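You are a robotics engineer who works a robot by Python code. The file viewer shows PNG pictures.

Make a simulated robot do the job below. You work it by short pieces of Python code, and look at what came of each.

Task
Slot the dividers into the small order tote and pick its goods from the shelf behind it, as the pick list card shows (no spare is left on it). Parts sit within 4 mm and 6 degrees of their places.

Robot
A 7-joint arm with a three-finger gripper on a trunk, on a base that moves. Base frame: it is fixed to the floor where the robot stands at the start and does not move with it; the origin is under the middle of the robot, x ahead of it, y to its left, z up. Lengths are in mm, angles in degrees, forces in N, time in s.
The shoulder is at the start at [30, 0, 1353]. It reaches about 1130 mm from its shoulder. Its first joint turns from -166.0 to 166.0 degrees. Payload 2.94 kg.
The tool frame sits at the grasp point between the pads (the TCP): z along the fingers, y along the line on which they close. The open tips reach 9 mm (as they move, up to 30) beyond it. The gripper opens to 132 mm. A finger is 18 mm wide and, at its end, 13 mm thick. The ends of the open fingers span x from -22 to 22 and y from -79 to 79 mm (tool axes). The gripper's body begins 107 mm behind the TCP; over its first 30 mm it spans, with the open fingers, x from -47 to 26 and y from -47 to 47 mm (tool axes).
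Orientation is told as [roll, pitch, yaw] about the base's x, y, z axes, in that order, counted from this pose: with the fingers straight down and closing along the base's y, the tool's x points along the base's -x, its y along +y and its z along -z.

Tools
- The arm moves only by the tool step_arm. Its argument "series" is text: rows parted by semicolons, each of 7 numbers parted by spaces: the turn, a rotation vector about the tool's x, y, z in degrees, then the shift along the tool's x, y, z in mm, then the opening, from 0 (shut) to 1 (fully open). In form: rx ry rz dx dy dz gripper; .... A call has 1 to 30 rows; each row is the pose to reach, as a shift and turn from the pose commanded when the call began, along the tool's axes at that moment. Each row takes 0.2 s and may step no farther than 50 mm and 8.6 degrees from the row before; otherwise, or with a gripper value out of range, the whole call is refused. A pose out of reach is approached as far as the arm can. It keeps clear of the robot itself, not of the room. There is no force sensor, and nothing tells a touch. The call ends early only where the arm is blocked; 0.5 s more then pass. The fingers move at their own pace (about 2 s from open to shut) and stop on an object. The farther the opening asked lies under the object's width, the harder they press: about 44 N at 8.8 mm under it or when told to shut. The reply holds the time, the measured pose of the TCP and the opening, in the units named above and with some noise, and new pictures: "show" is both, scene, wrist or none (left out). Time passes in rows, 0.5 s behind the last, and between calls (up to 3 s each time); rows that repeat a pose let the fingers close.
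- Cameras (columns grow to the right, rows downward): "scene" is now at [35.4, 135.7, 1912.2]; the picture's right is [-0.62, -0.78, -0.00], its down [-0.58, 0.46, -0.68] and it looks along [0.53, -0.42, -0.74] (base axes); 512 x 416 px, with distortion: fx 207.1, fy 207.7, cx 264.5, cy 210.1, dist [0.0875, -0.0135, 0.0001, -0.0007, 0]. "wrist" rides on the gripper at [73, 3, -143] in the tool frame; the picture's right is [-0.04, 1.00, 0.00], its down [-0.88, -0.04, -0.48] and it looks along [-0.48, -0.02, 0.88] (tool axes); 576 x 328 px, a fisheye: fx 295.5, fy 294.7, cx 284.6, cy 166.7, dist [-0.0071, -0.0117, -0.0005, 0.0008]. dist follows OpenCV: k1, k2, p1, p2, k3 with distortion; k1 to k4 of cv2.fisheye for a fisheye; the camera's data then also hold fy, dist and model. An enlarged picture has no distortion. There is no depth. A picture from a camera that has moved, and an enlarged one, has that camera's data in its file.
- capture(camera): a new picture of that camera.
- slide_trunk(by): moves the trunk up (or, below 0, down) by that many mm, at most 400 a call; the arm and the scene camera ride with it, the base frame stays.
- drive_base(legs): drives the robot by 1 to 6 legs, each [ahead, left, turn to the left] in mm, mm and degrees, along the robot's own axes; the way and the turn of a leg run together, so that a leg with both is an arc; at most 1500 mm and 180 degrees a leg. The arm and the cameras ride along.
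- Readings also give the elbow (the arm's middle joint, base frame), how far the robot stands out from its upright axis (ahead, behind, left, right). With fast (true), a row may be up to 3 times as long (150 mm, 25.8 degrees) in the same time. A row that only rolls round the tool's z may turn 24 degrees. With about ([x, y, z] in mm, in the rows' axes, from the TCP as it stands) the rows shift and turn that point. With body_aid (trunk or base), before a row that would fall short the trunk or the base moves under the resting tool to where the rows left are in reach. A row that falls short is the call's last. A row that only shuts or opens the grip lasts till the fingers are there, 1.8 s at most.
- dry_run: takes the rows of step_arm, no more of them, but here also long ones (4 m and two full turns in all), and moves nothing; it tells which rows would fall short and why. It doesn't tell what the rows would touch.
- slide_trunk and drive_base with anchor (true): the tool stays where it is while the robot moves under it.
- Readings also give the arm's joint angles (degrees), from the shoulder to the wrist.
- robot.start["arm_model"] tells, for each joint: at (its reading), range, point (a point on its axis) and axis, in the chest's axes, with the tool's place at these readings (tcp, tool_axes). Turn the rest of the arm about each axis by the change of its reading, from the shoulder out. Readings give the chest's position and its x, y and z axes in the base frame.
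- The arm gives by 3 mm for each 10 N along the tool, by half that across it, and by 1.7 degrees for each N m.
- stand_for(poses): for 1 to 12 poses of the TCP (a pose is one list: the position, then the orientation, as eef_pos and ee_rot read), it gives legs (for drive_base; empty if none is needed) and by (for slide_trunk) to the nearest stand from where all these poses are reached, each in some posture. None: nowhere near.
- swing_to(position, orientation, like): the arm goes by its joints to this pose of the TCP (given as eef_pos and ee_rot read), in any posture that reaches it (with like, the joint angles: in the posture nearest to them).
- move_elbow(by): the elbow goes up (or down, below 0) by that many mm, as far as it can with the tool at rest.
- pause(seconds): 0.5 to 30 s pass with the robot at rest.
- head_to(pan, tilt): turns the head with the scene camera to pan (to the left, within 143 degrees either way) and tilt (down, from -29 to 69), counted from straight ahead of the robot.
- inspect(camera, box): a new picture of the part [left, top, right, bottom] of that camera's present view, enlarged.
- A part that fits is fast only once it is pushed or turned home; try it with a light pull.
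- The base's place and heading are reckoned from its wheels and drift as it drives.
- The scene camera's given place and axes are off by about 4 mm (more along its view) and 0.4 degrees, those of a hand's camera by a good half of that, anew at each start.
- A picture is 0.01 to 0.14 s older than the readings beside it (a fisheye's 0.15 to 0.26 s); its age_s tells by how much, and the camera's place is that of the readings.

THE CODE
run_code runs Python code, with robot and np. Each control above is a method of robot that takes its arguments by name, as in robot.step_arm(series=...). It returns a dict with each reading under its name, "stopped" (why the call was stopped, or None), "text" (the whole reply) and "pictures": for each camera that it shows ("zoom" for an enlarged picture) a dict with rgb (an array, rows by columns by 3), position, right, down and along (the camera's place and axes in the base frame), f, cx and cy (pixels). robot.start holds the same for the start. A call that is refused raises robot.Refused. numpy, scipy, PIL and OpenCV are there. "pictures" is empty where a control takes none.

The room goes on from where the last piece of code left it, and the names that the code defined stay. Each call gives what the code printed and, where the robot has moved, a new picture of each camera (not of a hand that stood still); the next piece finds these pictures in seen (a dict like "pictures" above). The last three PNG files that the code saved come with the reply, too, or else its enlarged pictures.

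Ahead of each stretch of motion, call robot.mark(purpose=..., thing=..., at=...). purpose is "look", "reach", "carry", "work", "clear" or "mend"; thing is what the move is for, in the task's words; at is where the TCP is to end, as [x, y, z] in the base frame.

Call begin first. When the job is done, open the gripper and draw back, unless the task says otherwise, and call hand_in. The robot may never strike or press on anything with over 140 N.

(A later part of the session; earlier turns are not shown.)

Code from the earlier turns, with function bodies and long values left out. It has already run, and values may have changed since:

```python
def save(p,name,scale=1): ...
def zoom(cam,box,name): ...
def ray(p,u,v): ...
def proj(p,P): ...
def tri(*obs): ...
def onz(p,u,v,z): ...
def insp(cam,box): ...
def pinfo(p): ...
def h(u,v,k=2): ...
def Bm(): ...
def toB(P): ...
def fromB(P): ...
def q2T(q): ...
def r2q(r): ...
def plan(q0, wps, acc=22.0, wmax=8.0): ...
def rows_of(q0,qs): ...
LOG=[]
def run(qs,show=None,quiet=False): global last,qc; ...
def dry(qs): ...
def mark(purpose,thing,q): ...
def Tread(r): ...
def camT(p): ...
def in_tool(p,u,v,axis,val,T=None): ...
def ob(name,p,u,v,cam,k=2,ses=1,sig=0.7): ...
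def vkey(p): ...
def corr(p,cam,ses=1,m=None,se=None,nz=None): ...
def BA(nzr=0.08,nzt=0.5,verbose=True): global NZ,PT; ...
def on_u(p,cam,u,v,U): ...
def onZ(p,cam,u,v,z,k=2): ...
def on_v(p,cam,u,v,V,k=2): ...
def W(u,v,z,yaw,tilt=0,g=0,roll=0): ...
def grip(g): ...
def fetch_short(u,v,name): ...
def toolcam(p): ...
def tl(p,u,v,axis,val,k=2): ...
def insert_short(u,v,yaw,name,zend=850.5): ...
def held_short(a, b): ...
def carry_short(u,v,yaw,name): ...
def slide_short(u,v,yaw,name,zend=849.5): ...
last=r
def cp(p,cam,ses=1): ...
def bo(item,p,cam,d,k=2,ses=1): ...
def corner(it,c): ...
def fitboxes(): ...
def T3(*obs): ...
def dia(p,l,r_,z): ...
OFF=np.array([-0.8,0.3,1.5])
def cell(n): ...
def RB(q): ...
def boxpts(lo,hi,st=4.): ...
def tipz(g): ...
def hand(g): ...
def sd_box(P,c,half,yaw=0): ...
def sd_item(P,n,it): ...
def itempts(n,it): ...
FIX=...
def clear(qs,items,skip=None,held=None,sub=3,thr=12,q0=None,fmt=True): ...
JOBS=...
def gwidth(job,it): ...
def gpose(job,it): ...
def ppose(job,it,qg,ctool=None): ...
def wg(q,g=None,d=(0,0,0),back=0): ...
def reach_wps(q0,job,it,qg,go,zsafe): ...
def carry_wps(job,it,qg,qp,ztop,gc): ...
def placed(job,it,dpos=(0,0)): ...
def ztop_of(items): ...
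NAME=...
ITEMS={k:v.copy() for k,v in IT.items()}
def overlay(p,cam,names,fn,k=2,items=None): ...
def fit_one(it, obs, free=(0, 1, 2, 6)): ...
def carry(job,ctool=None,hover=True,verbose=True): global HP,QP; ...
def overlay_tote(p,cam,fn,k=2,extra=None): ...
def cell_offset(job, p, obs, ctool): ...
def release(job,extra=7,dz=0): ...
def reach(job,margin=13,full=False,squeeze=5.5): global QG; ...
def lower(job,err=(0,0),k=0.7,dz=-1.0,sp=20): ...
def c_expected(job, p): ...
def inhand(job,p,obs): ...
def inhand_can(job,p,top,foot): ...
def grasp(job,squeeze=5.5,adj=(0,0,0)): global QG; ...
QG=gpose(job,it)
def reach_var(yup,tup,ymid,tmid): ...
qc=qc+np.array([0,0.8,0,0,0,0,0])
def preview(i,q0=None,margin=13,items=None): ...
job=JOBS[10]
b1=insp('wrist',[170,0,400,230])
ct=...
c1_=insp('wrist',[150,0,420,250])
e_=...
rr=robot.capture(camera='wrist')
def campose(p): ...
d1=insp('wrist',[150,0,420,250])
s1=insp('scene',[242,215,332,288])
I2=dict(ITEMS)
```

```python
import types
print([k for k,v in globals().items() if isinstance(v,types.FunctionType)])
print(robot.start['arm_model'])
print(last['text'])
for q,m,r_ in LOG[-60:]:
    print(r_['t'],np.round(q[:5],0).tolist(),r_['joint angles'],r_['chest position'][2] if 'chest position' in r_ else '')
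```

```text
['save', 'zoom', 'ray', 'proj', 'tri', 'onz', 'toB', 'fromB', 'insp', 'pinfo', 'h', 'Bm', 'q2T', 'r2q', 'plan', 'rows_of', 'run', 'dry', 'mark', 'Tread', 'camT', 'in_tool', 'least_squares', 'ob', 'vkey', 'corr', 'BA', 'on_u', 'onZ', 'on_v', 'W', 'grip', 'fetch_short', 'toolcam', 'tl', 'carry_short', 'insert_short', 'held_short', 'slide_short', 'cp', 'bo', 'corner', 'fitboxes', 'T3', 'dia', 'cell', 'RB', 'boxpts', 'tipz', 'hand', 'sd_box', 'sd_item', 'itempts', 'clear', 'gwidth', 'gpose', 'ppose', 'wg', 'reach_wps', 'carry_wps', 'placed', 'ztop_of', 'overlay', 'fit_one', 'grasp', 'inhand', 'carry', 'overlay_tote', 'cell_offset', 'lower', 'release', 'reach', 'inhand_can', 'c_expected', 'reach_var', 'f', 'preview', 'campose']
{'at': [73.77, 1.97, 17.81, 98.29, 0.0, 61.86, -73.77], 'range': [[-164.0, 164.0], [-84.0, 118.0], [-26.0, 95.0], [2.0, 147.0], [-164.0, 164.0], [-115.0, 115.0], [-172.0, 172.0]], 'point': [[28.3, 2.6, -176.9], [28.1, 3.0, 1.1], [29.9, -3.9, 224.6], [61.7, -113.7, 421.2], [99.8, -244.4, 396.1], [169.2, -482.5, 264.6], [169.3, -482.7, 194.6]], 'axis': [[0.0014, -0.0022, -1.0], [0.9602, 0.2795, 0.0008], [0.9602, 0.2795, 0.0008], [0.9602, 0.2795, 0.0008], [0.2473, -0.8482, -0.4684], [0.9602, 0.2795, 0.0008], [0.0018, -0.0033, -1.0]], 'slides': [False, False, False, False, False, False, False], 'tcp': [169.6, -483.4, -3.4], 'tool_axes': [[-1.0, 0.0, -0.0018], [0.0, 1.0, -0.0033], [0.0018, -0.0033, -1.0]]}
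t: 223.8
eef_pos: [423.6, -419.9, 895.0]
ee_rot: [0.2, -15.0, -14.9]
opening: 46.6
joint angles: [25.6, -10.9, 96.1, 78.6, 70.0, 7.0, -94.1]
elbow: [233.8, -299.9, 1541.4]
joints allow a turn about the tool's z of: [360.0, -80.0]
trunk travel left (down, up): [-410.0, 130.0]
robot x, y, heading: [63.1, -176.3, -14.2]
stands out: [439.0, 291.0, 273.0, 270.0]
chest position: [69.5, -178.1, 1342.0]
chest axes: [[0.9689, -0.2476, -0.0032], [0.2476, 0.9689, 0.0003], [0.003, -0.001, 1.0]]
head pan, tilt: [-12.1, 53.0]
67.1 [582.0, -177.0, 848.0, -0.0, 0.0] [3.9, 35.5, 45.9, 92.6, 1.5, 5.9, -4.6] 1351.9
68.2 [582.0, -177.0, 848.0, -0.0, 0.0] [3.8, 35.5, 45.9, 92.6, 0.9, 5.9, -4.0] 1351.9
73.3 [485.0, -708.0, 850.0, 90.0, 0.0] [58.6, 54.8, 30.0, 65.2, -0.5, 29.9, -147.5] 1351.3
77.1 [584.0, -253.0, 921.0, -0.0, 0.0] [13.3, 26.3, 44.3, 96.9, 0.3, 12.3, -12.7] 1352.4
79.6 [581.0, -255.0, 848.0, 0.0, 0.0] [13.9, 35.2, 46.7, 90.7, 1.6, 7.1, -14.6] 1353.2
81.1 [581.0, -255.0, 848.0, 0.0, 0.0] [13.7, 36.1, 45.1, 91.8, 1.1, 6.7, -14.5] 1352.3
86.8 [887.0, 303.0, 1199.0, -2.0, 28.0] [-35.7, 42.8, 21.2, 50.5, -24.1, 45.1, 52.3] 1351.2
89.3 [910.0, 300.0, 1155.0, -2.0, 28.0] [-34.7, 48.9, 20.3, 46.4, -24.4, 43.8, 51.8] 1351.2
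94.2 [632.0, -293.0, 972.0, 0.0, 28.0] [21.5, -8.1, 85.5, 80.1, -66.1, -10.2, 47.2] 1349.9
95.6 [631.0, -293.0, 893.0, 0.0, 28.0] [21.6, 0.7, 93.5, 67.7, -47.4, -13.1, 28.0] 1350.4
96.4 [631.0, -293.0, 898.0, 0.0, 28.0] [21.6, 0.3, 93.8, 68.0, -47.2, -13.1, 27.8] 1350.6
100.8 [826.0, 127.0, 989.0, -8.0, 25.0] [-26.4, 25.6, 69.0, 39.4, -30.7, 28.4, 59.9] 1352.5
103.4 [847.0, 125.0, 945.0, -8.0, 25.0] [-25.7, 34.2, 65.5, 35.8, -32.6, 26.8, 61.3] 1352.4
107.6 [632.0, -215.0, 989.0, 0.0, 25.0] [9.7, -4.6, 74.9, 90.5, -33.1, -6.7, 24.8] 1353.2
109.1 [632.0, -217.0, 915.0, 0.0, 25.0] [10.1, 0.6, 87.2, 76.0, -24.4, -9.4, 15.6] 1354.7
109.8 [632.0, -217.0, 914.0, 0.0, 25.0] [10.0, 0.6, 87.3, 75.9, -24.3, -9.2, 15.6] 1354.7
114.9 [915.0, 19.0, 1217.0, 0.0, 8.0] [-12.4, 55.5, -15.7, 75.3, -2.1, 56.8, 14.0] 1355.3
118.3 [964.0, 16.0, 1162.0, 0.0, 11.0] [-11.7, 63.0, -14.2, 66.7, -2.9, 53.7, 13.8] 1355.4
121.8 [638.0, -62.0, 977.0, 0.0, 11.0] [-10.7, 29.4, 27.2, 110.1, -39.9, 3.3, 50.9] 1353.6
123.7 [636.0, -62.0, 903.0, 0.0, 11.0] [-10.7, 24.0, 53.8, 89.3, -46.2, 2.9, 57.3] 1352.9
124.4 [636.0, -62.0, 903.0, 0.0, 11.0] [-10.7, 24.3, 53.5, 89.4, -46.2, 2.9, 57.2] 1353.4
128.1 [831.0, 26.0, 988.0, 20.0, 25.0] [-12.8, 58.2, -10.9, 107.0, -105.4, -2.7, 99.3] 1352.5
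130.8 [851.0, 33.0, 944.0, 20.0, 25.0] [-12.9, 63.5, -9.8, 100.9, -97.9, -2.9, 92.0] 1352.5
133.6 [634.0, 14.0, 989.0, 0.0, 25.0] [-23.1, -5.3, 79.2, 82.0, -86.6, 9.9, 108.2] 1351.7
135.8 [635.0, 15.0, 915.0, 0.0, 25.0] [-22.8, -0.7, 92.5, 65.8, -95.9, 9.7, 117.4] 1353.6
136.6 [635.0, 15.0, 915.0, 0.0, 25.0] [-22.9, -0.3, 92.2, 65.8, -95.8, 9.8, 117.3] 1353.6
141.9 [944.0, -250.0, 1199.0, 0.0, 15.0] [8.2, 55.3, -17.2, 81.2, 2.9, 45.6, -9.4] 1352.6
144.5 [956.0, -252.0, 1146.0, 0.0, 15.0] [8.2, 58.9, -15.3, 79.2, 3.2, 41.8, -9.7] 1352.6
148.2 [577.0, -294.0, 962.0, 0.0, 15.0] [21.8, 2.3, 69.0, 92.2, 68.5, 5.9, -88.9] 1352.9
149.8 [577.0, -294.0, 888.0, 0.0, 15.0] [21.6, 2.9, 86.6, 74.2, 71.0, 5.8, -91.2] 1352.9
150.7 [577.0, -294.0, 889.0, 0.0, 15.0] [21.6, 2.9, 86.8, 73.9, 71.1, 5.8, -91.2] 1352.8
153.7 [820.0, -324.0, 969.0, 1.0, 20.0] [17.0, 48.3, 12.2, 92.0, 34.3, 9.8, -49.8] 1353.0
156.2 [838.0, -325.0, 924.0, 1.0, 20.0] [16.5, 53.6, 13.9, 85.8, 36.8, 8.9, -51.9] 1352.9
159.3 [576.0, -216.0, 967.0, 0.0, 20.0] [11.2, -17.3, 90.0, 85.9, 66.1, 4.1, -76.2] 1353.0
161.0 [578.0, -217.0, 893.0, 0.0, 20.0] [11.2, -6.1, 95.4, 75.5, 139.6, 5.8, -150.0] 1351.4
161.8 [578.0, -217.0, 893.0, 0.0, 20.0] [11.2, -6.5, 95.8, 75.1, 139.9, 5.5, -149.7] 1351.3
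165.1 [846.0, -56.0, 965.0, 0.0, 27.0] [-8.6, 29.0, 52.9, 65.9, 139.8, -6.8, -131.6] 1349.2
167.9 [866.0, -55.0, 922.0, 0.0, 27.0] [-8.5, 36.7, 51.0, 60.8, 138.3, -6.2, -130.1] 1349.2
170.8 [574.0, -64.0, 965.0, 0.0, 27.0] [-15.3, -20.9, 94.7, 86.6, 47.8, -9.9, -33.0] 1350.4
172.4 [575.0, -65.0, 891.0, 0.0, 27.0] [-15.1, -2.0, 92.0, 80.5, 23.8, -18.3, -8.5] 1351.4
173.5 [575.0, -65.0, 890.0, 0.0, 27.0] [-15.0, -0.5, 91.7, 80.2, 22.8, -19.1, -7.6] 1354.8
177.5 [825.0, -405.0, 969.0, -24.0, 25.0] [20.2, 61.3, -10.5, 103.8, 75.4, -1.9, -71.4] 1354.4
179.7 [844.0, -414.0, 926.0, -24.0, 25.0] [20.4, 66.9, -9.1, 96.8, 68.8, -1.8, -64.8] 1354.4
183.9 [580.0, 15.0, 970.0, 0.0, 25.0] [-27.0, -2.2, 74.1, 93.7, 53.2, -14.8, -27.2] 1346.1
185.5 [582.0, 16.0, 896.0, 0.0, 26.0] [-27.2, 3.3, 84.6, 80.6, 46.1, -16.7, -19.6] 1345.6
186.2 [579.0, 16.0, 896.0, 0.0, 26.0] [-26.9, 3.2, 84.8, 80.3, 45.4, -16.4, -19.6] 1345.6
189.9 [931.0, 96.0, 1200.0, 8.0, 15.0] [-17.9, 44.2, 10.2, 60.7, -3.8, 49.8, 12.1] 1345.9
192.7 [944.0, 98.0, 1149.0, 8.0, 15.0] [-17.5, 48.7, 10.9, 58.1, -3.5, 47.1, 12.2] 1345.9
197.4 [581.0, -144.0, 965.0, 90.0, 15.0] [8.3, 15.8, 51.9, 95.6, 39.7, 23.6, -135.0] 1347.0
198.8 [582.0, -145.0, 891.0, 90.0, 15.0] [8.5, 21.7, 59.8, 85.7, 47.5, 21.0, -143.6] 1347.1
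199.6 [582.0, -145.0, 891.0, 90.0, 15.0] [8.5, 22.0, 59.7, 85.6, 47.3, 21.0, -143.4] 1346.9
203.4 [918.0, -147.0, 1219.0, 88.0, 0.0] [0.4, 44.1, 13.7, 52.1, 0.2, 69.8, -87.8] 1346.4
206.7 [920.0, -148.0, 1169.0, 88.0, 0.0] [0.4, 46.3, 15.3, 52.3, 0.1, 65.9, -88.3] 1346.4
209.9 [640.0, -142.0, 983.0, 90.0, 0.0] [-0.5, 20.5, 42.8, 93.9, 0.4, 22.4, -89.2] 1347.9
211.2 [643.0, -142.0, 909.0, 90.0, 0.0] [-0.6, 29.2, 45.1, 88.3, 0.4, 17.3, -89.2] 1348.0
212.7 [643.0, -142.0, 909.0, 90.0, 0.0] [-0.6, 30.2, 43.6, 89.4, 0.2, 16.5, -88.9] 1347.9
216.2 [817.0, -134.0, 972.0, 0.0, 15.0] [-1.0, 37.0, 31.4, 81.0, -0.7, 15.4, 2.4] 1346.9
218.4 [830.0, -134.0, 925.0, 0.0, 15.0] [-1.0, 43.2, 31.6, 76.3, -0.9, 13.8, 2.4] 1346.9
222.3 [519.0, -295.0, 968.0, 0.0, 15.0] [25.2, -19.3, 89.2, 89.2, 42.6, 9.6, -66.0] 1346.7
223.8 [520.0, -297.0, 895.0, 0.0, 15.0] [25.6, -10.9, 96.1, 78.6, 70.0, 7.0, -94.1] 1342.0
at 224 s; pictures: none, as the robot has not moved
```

```python
def sub30(qs,q0):
    qs=[np.array(q) for q in qs]
    while len(qs)>30:
        P=[q0]+qs;best=None
        for i in range(1,len(P)-1):
            a,b,c=P[i-1][:6],P[i][:6],P[i+1][:6];s=np.array([1,1,1,5,5,5.])
            d=(c-a)*s;t=np.clip(((b-a)*s)@d/max(d@d,1e-9),0,1);e=np.linalg.norm((b-a)*s-t*d)+0.01*np.linalg.norm(d)
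            if best is None or e<best[0]: best=(e,i-1)
        qs.pop(best[1])
    return qs
def dry(qs): return robot.dry_run(series=rows_of(qc,sub30(list(qs),qc)))['text']
def rwps(q0,jb,it,qg,go,zs,tk=None,fk=0.45):
    wps=reach_wps(q0,jb,it,qg,go,zs)
    if tk is None: return wps
    up,mid=wps[1][0],wps[2][0];k=up+(mid-up)*fk;k[4]=tk
    return wps[:2]+[(k,46,120)]+wps[2:]
def preview2(i,q0,margin,items,tk=None,fk=0.45,ck=None,cf=0.7,verbose=True,jb=None):
    jb=JOBS[i] if jb is None else jb;it=items[jb[0]];w=gwidth(jb,it);qg=gpose(jb,it);go=w+margin
    A=list(plan(q0,rwps(q0,jb,it,qg,go,ztop_of(items)+62,tk,fk)))
    qp=ppose(jb,it,qg);wps=cwps(jb,it,qg,qp,ztop_of(items),w-5.5,ck,cf);wps.append((wg(qp,w-5.5),18))
    B=list(plan(wg(qg,w-5.5),wps));hp=(itempts(jb[0],it)-qg[:3]-OFF)@RB(qg)
    if verbose:
        print('reach rows',len(A),'clear',clear(A,items,sub=2));print('carry rows',len(B),'clear',clear(B,items,jb[0],(hp,w),sub=2))
    print((tk,fk,ck,cf),len(A),len(B),'|',dry(A)[:90],'|',dry(A+B+[wg(qp,d=(0,0,90))])[:110])
def cwps(jb,it,qg,qp,zt,gc,ck=None,cf=0.7):
    wps=carry_wps(jb,it,qg,qp,zt,gc)
    if ck is None: return wps
    out,over=wps[1][0],wps[2][0];k=out+(over-out)*cf;k[4]=ck;k[2]+=6
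    return wps[:2]+[(k,46,80)]+wps[2:]
q0=wg(qc,54)
for tk,fk in [(None,0.45),(5,0.35),(0,0.35),(5,0.5),(0,0.5)]:
    preview2(11,q0,10,I2,tk,fk,verbose=False)
preview2(12,q0,13,I2,verbose=False)
```

```text
(None, 0.45, None, 0.7) 20 22 | every row is in reach | would fall short: row 11, 14 (row 11: joint 5 at its end (1 is at the shoulder); short by 3.0 mm and 0.0 degre
(5, 0.35, None, 0.7) 20 22 | would fall short: row 8 (row 8: the arm can't take that pose from this posture; short by 4 | would fall short: row 7 (row 7: the arm can't take that pose from this posture; short by 45.0 mm and 1.0 degre
(0, 0.35, None, 0.7) 20 22 | every row is in reach | every row is in reach
(5, 0.5, None, 0.7) 20 22 | would fall short: row 9, 10, 11, 12, 13, 14, 15, 16, 17 (row 9: joint 5 at its end (1 is a | every row is in reach
(0, 0.5, None, 0.7) 20 22 | every row is in reach | every row is in reach
(None, 0.45, None, 0.7) 14 19 | every row is in reach | every row is in reach
at 224 s; pictures: scene, wrist
```

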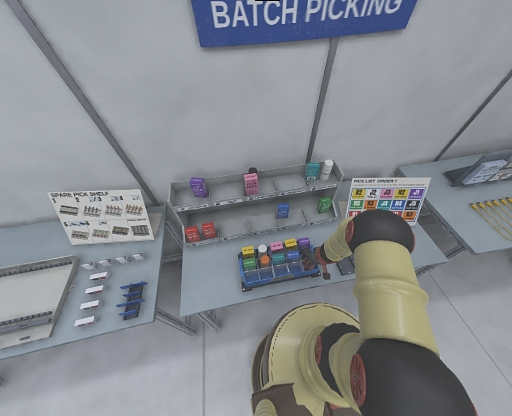

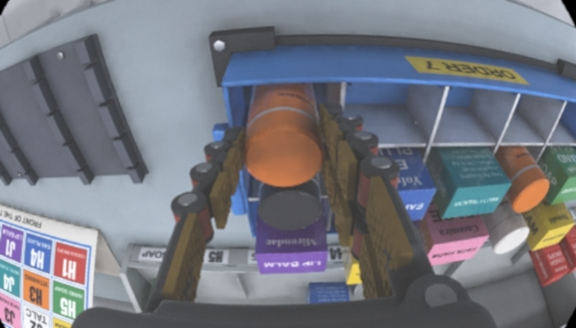

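```python
preview2(11,q0,10,I2,0,0.42)
preview2(11,q0,10,I2,-3,0.42,verbose=False)
preview2(11,q0,10,I2,0,0.42,ck=5,verbose=False)
preview2(11,q0,9,I2,0,0.42,jb=('cough2','F4',0,14,16,0,(0,1.0)))
print(FIX)
```

```text
reach rows 20 clear h-vit2:1.6@0 h-cough1:2.2@19 h-cough2:5.0@18
carry rows 22 clear h-vit2:4.6@21 p-tv-38:6.0@18 p-tv-115:6.9@18 p-tu-28:7.1@18 p-tu-85:7.2@18 p-lb169:9.2@0 p-llip:11.3@0
(0, 0.42, None, 0.7) 20 22 | every row is in reach | every row is in reach
(-3, 0.42, None, 0.7) 20 22 | every row is in reach | every row is in reach
(0, 0.42, 5, 0.7) 20 22 | every row is in reach | every row is in reach
reach rows 20 clear h-vit2:1.6@0 h-cough1:3.1@19 h-cough2:4.5@18
carry rows 22 clear h-vit2:5.2@21 p-tv-38:5.5@18 p-tu-28:7.1@18 p-tu-85:7.2@18 p-tv-115:7.4@18 p-lb169:9.2@0 p-llip:11.3@0
(0, 0.42, None, 0.7) 20 22 | every row is in reach | every row is in reach
{'upper': ([881, -550, 1010], [1015, 349, 1040]), 'ulip': ([881, -550, 1010], [885, 349, 1054]), 'back': ([1005, -550, 780], [1020, 349, 1102]), 'wallL': ([880, 349, 780], [1015, 362, 1102]), 'wallR': ([878, -563, 780], [1015, -550, 1105]), 'wallLl': ([791, 349, 780], [835, 362, 862]), 'wallLm': ([835, 349, 780], [880, 362, 883]), 'wallRl': ([788, -563, 780], [880, -550, 888]), 'llip': ([793, -550, 780], [797, 349, 827]), 'card': ([690, -900, 780], [850, -570, 1020]), 'lb169': ([800, 168.0, 780], [905, 171.0, 842]), 'ub169': ([890, 168.0, 1030], [1005, 171.0, 1067]), 'lb-10': ([800, -11.5, 780], [905, -8.5, 842]), 'ub-10': ([890, -11.5, 1030], [1005, -8.5, 1067]), 'lb-190': ([800, -191.5, 780], [905, -188.5, 842]), 'ub-190': ([890, -191.5, 1030], [1005, -188.5, 1067]), 'lb-370': ([800, -371.5, 780], [905, -368.5, 842]), 'ub-370': ([890, -371.5, 1030], [1005, -368.5, 1067]), 'tu-85': ([np.float64(495.1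), np.float64(-333.0), 780], [np.float64(498.1), np.float64(53.0), 848.5]), 'tu-28': ([np.float64(551.8000000000001), np.float64(-333.0), 780], [np.float64(554.8000000000001), np.float64(53.0), 846.5]), 'tu28': ([np.float64(608.4), np.float64(-333.0), 780], [np.float64(611.4), np.float64(53.0), 846.5]), 'tu85': ([np.float64(665.1), np.float64(-333.0), 780], [np.float64(668.1), np.float64(53.0), 848.5]), 'tv-192': ([np.float64(495.6), np.float64(-333.5), 780], [np.float64(667.6), np.float64(-330.5), 848.5]), 'tv-115': ([np.float64(495.6), np.float64(-256.5), 780], [np.float64(667.6), np.float64(-253.5), 846.5]), 'tv-38': ([np.float64(495.6), np.float64(-179.8), 780], [np.float64(667.6), np.float64(-176.8), 846.5]), 'tv38': ([np.float64(495.6), np.float64(-103.2), 780], [np.float64(667.6), np.float64(-100.2), 846.5]), 'tv115': ([np.float64(495.6), np.float64(-26.5), 780], [np.float64(667.6), np.float64(-23.5), 846.5]), 'tv192': ([np.float64(495.6), np.float64(50.5), 780], [np.float64(667.6), np.float64(53.5), 848.5])}
at 224 s; pictures: scene, wrist
```

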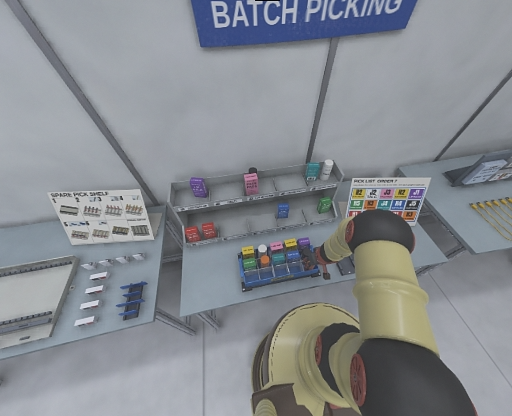

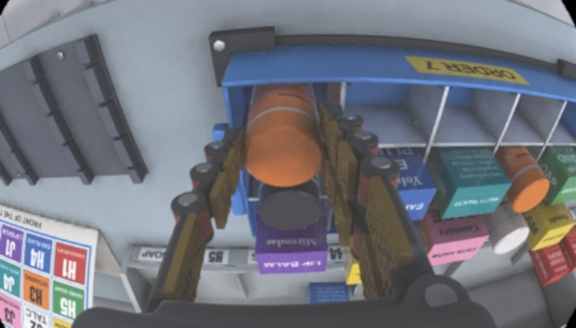

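```python
def reach(job,margin=13,tk=None,fk=0.42,wps=None):
    global QG
    it=ITEMS[job[0]];w=gwidth(job,it);QG=gpose(job,it);go=w+margin
    wps=rwps(qc,job,it,QG,go,ztop_of(ITEMS)+62,tk,fk) if wps is None else wps
    A=list(plan(qc,wps[:-1]));chk=A+list(plan(A[-1],wps[-1:]))
    print('clear:',clear(chk,ITEMS,sub=2));t=dry(chk);assert t.startswith('every row'),t
    mark('reach',NAME[job[0][:-1]],QG);return run(A)
def carry(job,ctool=None,ck=None,cf=0.7,wps=None,go=True):
    global QP,HP
    n=job[0];it=ITEMS[n];w=gwidth(job,it);QP=ppose(job,it,QG,ctool);gc=qc[6]
    wps=cwps(job,it,QG,QP,ztop_of(ITEMS),gc,ck,cf) if wps is None else wps
    B=list(plan(qc,wps));HP=(itempts(n,it)-QG[:3]-OFF)@RB(QG)
    if ctool is not None: HP=HP+ctool-RB(QG).T@(np.array([it[0],it[1],it[6]])-QG[:3]-OFF)
    print('clear:',clear(B,ITEMS,n,(HP,w),sub=2));t=dry(B+list(plan(B[-1],[(wg(QP,gc),18)])));print(t)
    if not go: return
    assert t.startswith('every row')
    mark('carry',NAME[n[:-1]],QP);return run(B)
release(job,9,-0.5)
JOBS[11]=('cough2','F4',0,14,16,0,(0,1.0));job=JOBS[11]; r=reach(job,10,-2)
a1=insp('wrist',[150,0,420,250]);overlay(a1,'w',list(ITEMS),'a.png')
s1=insp('scene',[242,215,332,288]);save(s1,'s.png',1)
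```

```text
t 224.6 rows 1 cmd [519.94, -297.01, 894.85, 0.0, 15.0, 0.0, 55.6] 
   meas-cmd [-1.87, 1.87, -0.65, 0.05, 0.0, 0.2, -0.1] open 55.5 J [25.6, -9.5, 95.6, 78.3, 75.0, 6.8, -99.1] stop None
clear: h-vit2:2.4@0 h-cough1:2.9@20 h-cough2:5.0@18
t 231.0 rows 17 cmd [811.79, 211.37, 970.62, -0.93, 14.0, 0.0, 70.86] 
   meas-cmd [-2.36, 0.93, 3.78, -0.22, -0.2, 0.1, -0.06] open 70.8 J [-30.3, 67.4, -14.8, 88.4, -15.6, 27.6, 45.2] stop None
at 231 s; pictures: scene, wrist, a.png, s.png
```

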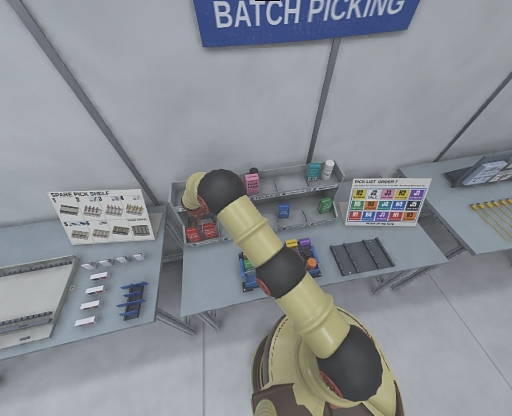

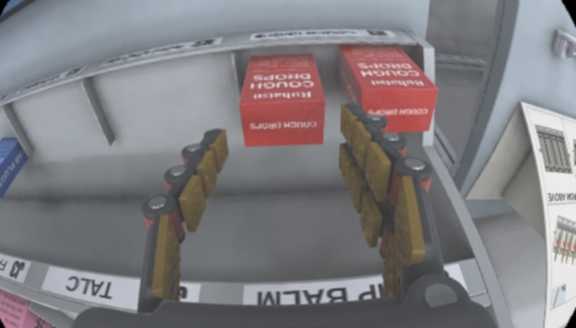

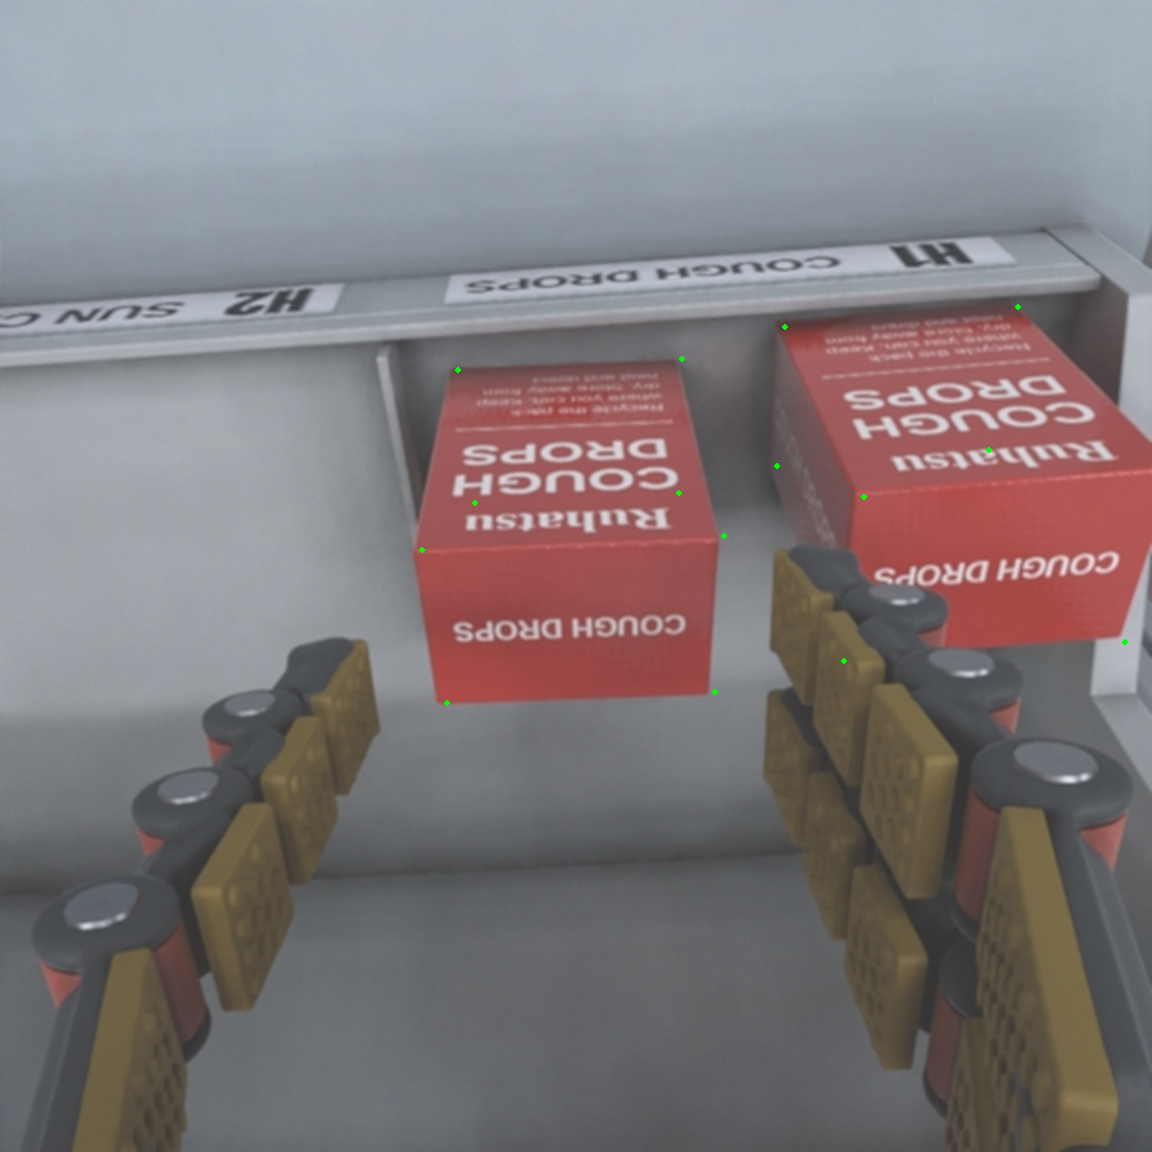

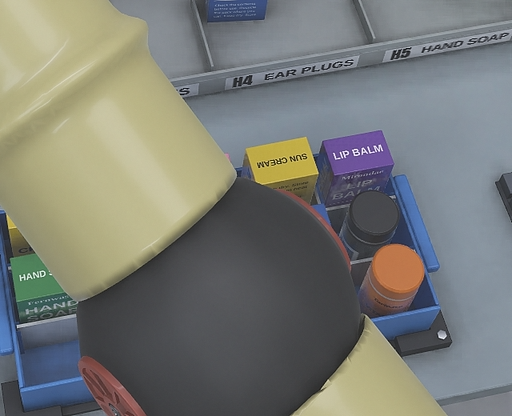

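```python
ITEMS['cough2'][1]=210.1;ITEMS['cough1'][1]=298.5
r=grasp(job,5.5,adj=(0.5,-0.8,-0.5))
b1=insp('wrist',[170,0,400,230]);overlay(b1,'w',['cough2','cough1'],'b.png')
```

```text
t 233.1 rows 5 cmd [823.9, 209.09, 923.54, -0.93, 14.0, 0.0, 55.36] 
   meas-cmd [-2.5, 2.17, 2.06, -0.22, -0.3, 0.0, 5.44] open 60.8 J [-29.8, 72.4, -13.5, 83.4, -16.0, 26.4, 45.1] stop None
at 233 s; pictures: scene, wrist, b.png
```

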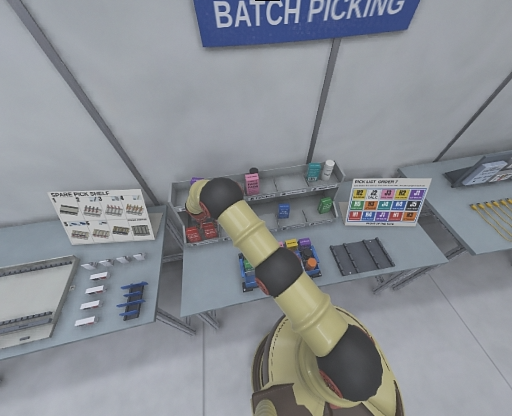

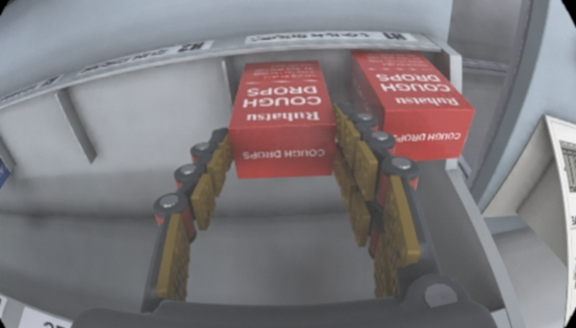

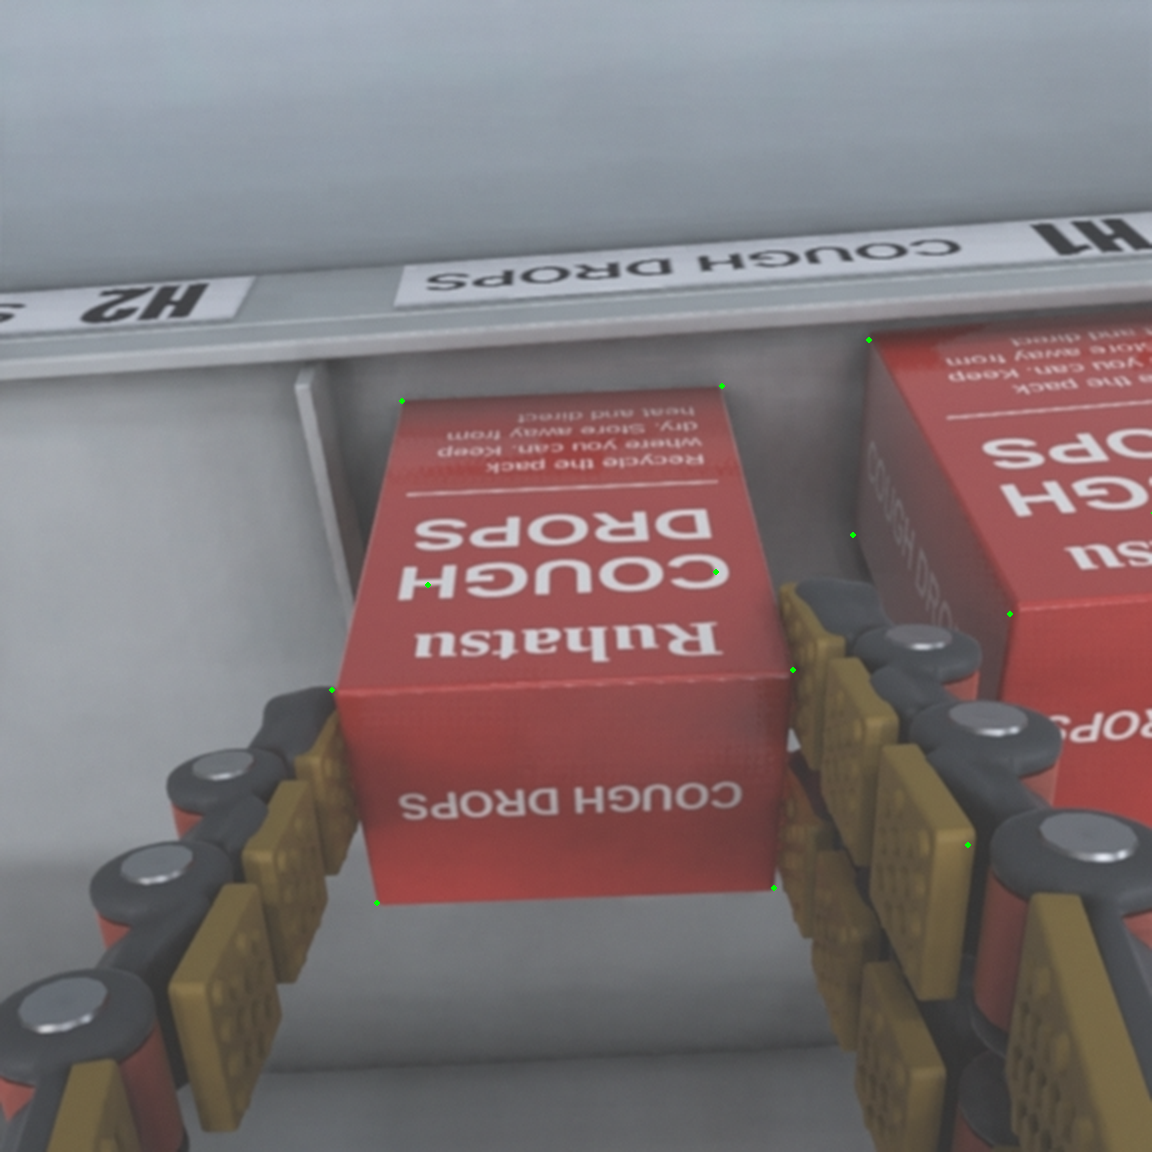

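```python
ct=inhand(job,b1,dict(bFR=(402,401),bFL=(723,387),tFR=(335,692),tFL=(792,673),tBR=(378,904),tBL=(774,889)))
for ck in (None,5,0): carry(job,ct,ck=ck,cf=0.72,go=False)
```

```text
foot shift (bench axes) [ 2.1 -0.7 -0.5] rot [0.  0.  0.1] scale 0.998 rms 0.35
clear: p-lb169:6.8@0
every row is in reach
clear: p-lb169:6.8@0
every row is in reach
clear: p-lb169:6.8@0
every row is in reach
at 233 s; pictures: scene, wrist
```

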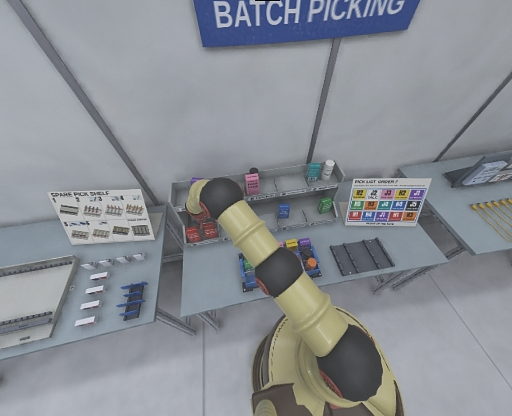

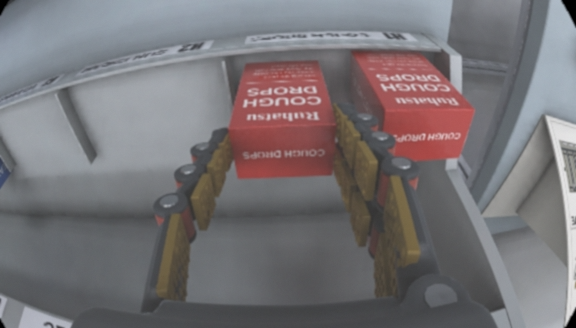

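```python
r=carry(job,ct)
c1_=insp('wrist',[150,0,420,250]);overlay_tote(c1_,'w','c.png')
```

```text
clear: p-lb169:6.8@0
every row is in reach
t 237.8 rows 18 cmd [518.47, -215.3, 967.72, 0.0, 14.0, 0.0, 55.36] 
   meas-cmd [-1.2, 2.64, -0.32, -0.25, 0.1, 0.0, 5.44] open 60.8 J [11.6, -9.7, 74.6, 101.9, -75.9, -2.8, 65.5] stop None
at 238 s; pictures: scene, wrist, c.png
```

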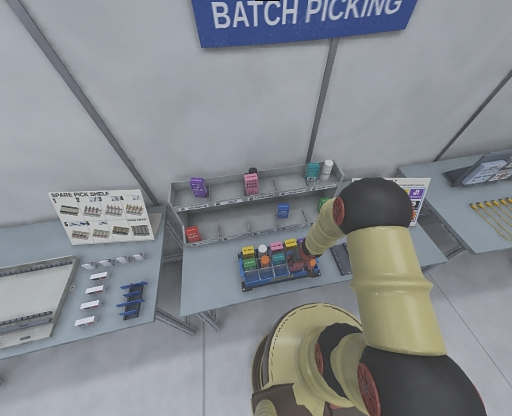

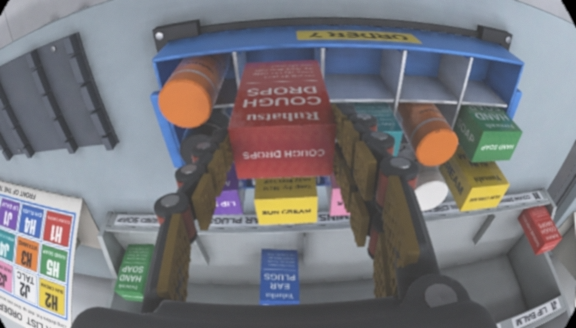

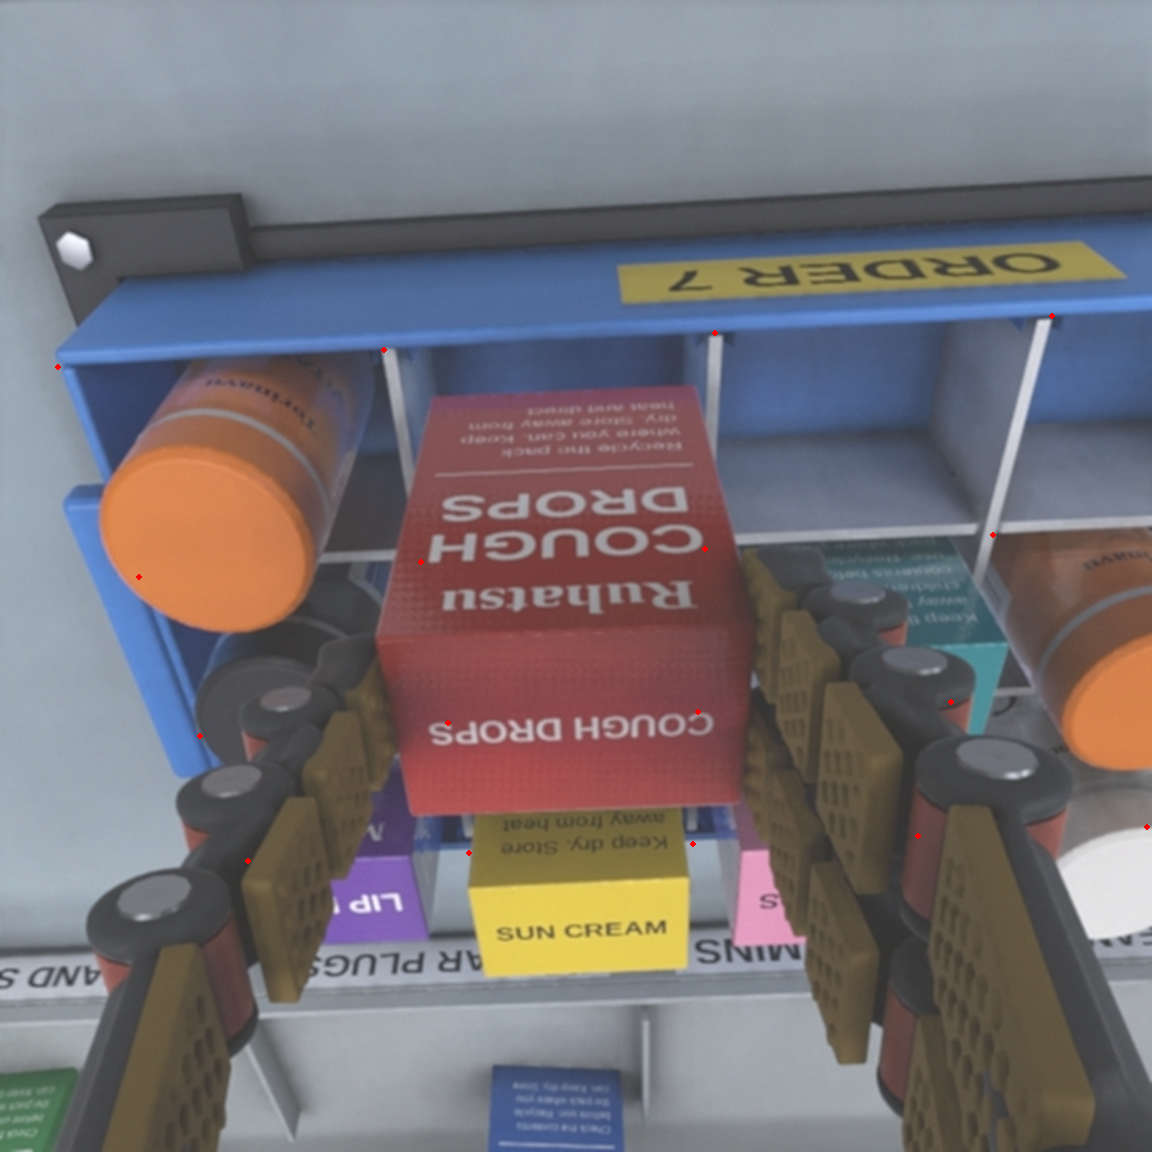

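```python
e_=cell_offset(job,c1_,{(-85,-115):(390,346),(-85,-38.3):(717,330),(-85,38.3):(1046,314),(-28.25,38.3):(986,528),(-85,-192):(62,361)},ct)
print(onZ(c1_,'w',207,538,786.5+103),cell('F5'),cell('F4'))
```

```text
tote shift in picture [ 0.1  0.1 -2.9] rms 1.13 foot - place [-1.1  2.  74.6]
[ 520.1 -292.6  889.5] [ 525.  -293.4  786.5] [ 525.  -216.7  786.5]
at 238 s; pictures: none, as the robot has not moved
```

```python
r=lower(job,e_,k=0.7,dz=-0.7,sp=17)
d1=insp('wrist',[150,0,420,250]);overlay_tote(d1,'w','d.png')
s1=insp('scene',[242,215,332,288]);save(s1,'s.png',1)
```

```text
clear: h-vit2:4.7@4 p-tv-115:6.0@1 p-tu-28:6.3@1 p-tv-38:6.9@1 p-tu-85:8.0@0
t 239.3 rows 5 cmd [519.23, -216.7, 894.02, 0.0, 14.0, 0.0, 55.36] 
   meas-cmd [-1.95, 1.26, 0.48, -0.25, 0.1, 0.1, 5.44] open 60.8 J [12.0, -10.5, 93.9, 83.7, -72.7, -3.0, 62.0] stop None
at 239 s; pictures: scene, wrist, d.png, s.png
```

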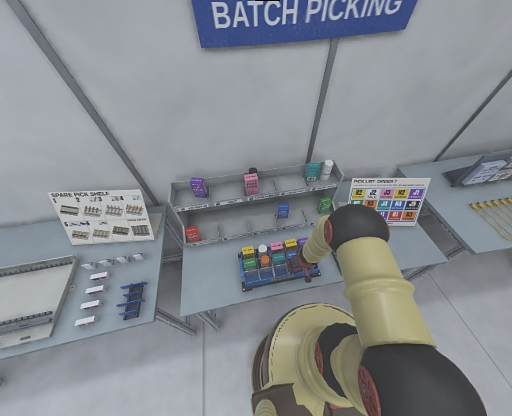

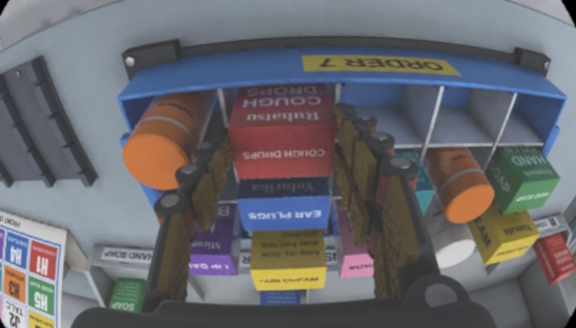

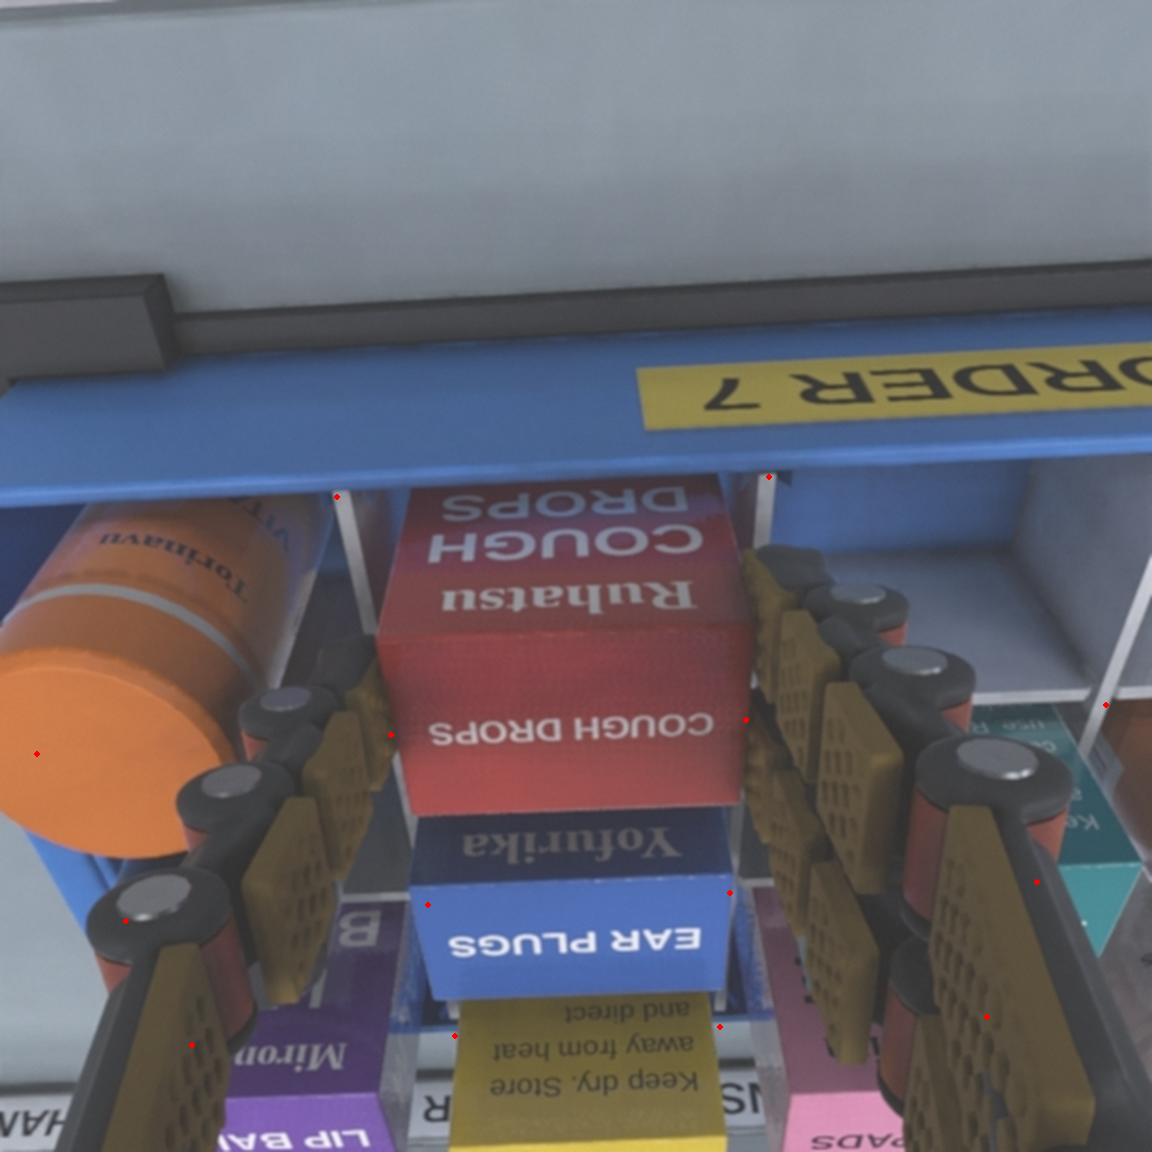

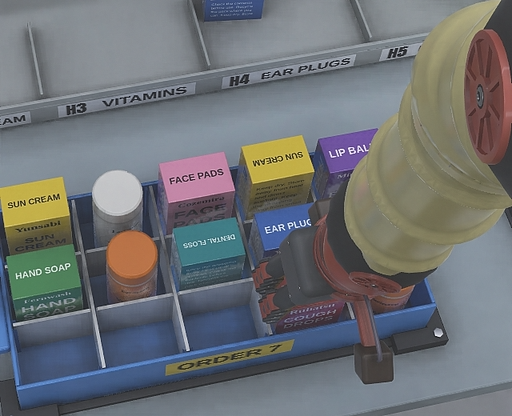

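```python
e2=cell_offset(job,d1,{(-85,-115):(341,487),(-85,-38.3):(767,470),(-28.25,38.3):(1102,694)},ct)
I2=dict(ITEMS);I2[job[0]]=placed(job,ITEMS[job[0]])
q0=wg(qc,66.3)
print(clear([q0,wg(q0,d=(0,0,40))],I2,sub=8))
preview2(12,q0,13,I2)
preview2(12,q0,13,I2,tk=5,fk=0.3,verbose=False)
preview2(12,q0,13,I2,ck=15,cf=0.5,verbose=False)
```

```text
tote shift in picture [-0.5  0.2 -2.3] rms 0.84 foot - place [0.3 1.  0.4]
h-cough2:2.0@0 h-vit2:2.1@0
reach rows 14 clear h-cough2:2.0@0 h-ear1:6.5@12 h-vit2:8.7@0
carry rows 19 clear p-tv38:3.5@14 p-tv115:7.4@14 p-tu-28:8.4@14 p-tu-85:8.5@14 h-tv115:9.5@18 h-upper:9.9@1 h-ulip:9.9@1
(None, 0.45, None, 0.7) 14 19 | every row is in reach | every row is in reach
(5, 0.3, None, 0.7) 14 19 | every row is in reach | every row is in reach
(None, 0.45, 15, 0.5) 14 19 | every row is in reach | every row is in reach
at 239 s; pictures: scene, wrist
```

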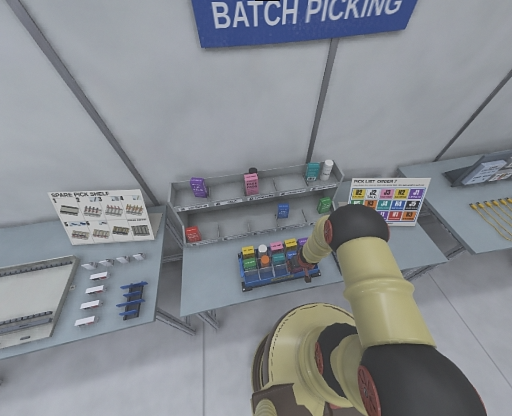

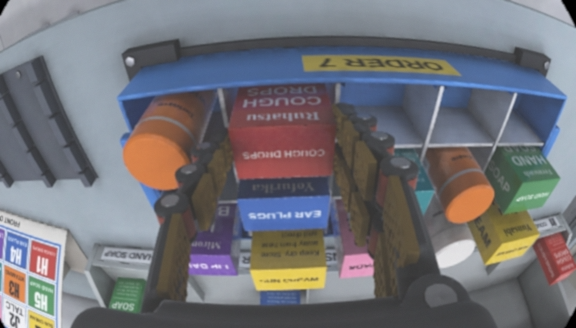

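```python
release(job,5.5,0)
job=JOBS[12]; r=reach(job,13)
a1=insp('wrist',[150,0,420,250]);overlay(a1,'w',list(ITEMS),'a.png')
s1=insp('scene',[232,215,322,288]);save(s1,'s.png',1)
```

```text
t 240.3 rows 1 cmd [519.23, -216.7, 894.02, 0.0, 14.0, 0.0, 66.3] 
   meas-cmd [-1.1, 1.59, 0.18, -0.25, 0.1, 0.1, -0.1] open 66.2 J [11.9, -10.5, 94.0, 83.5, -72.7, -2.9, 62.0] stop None
clear: h-cough2:2.0@0 h-ear1:6.5@12 h-vit2:8.7@0
t 243.8 rows 11 cmd [849.2, -235.34, 963.43, -7.9, 28.0, 0.0, 75.76] 
   meas-cmd [0.26, 3.12, -0.53, -0.05, -0.2, 0.2, 5.24] open 81.0 J [6.9, 34.4, 40.5, 76.7, -62.3, 0.6, 63.8] stop None
at 244 s; pictures: scene, wrist, a.png, s.png
```

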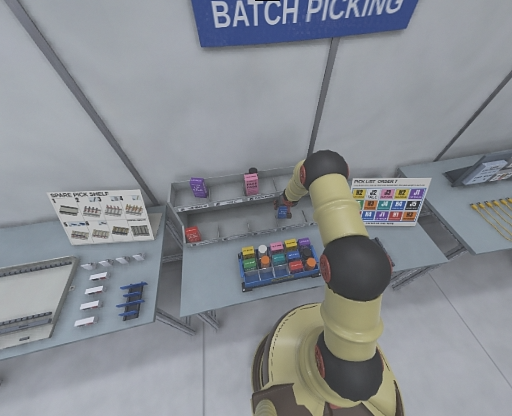

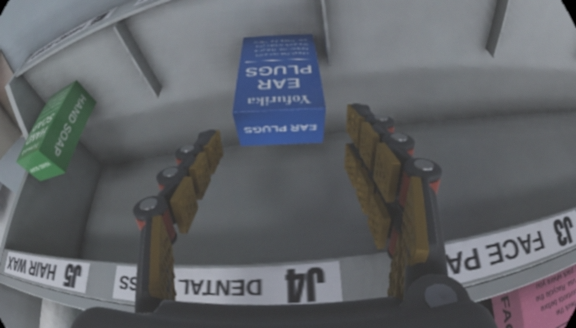

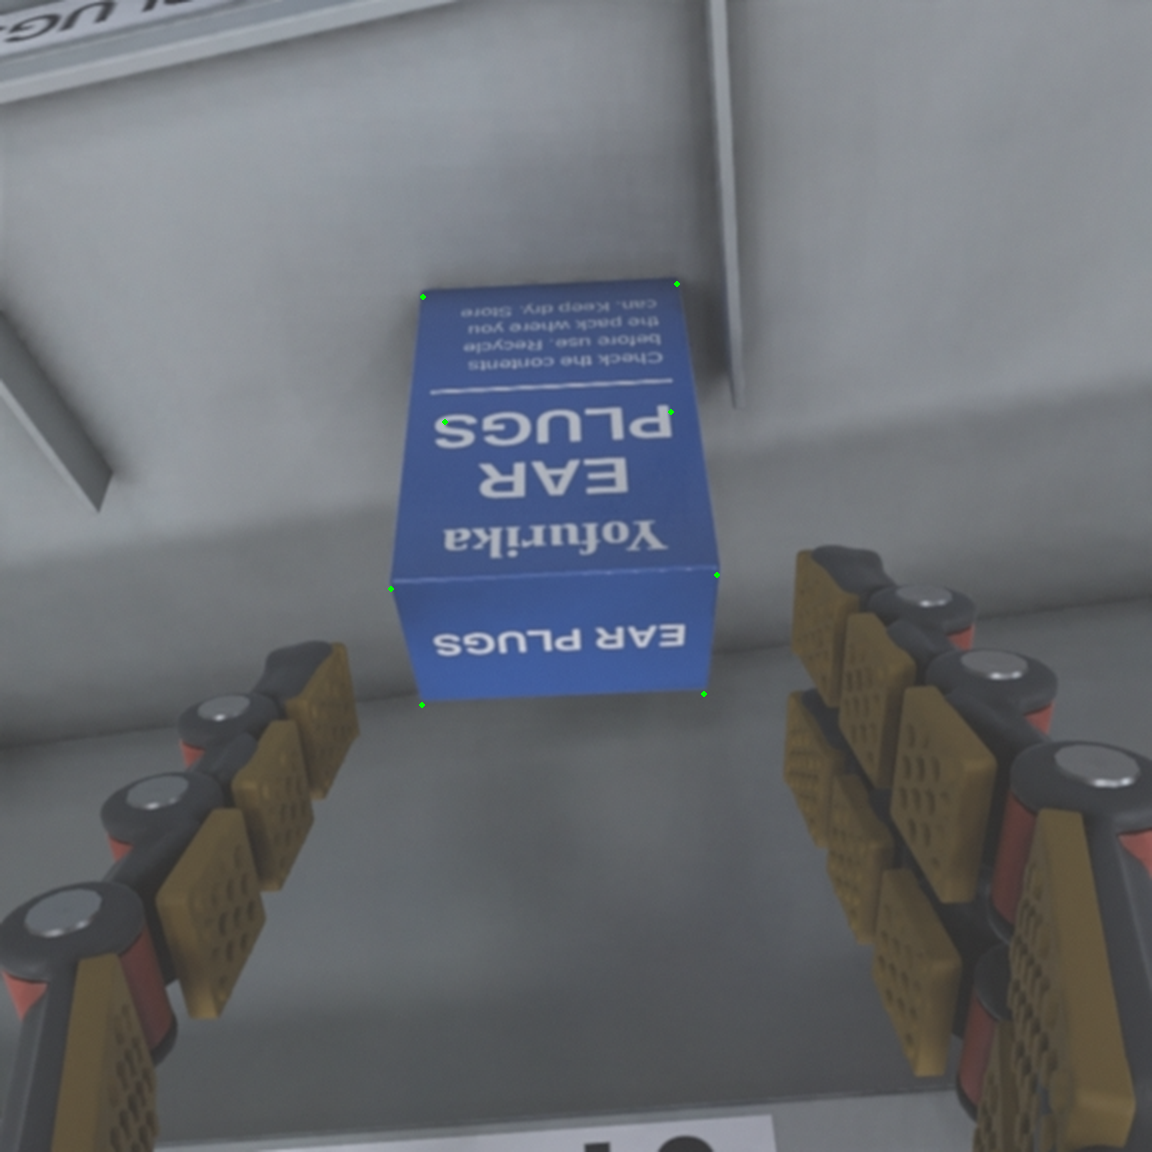

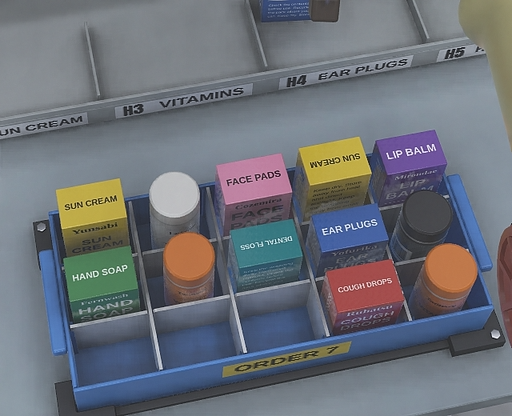

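```python
qc[:3]+=np.array([-0.3,1.8,-1.0]);ITEMS['ear1'][0]=878.6
r=grasp(job,5.5)
b1=insp('wrist',[170,0,400,230]);overlay(b1,'w',['ear1'],'b.png')
```

```text
t 247.0 rows 5 cmd [870.52, -238.43, 921.05, -7.9, 28.0, 0.0, 57.26] 
   meas-cmd [-2.01, -0.4, 2.05, -0.05, 0.1, 0.1, 5.04] open 62.3 J [7.2, 39.5, 42.7, 69.1, -61.8, 0.5, 62.9] stop None
at 247 s; pictures: scene, wrist, b.png
```

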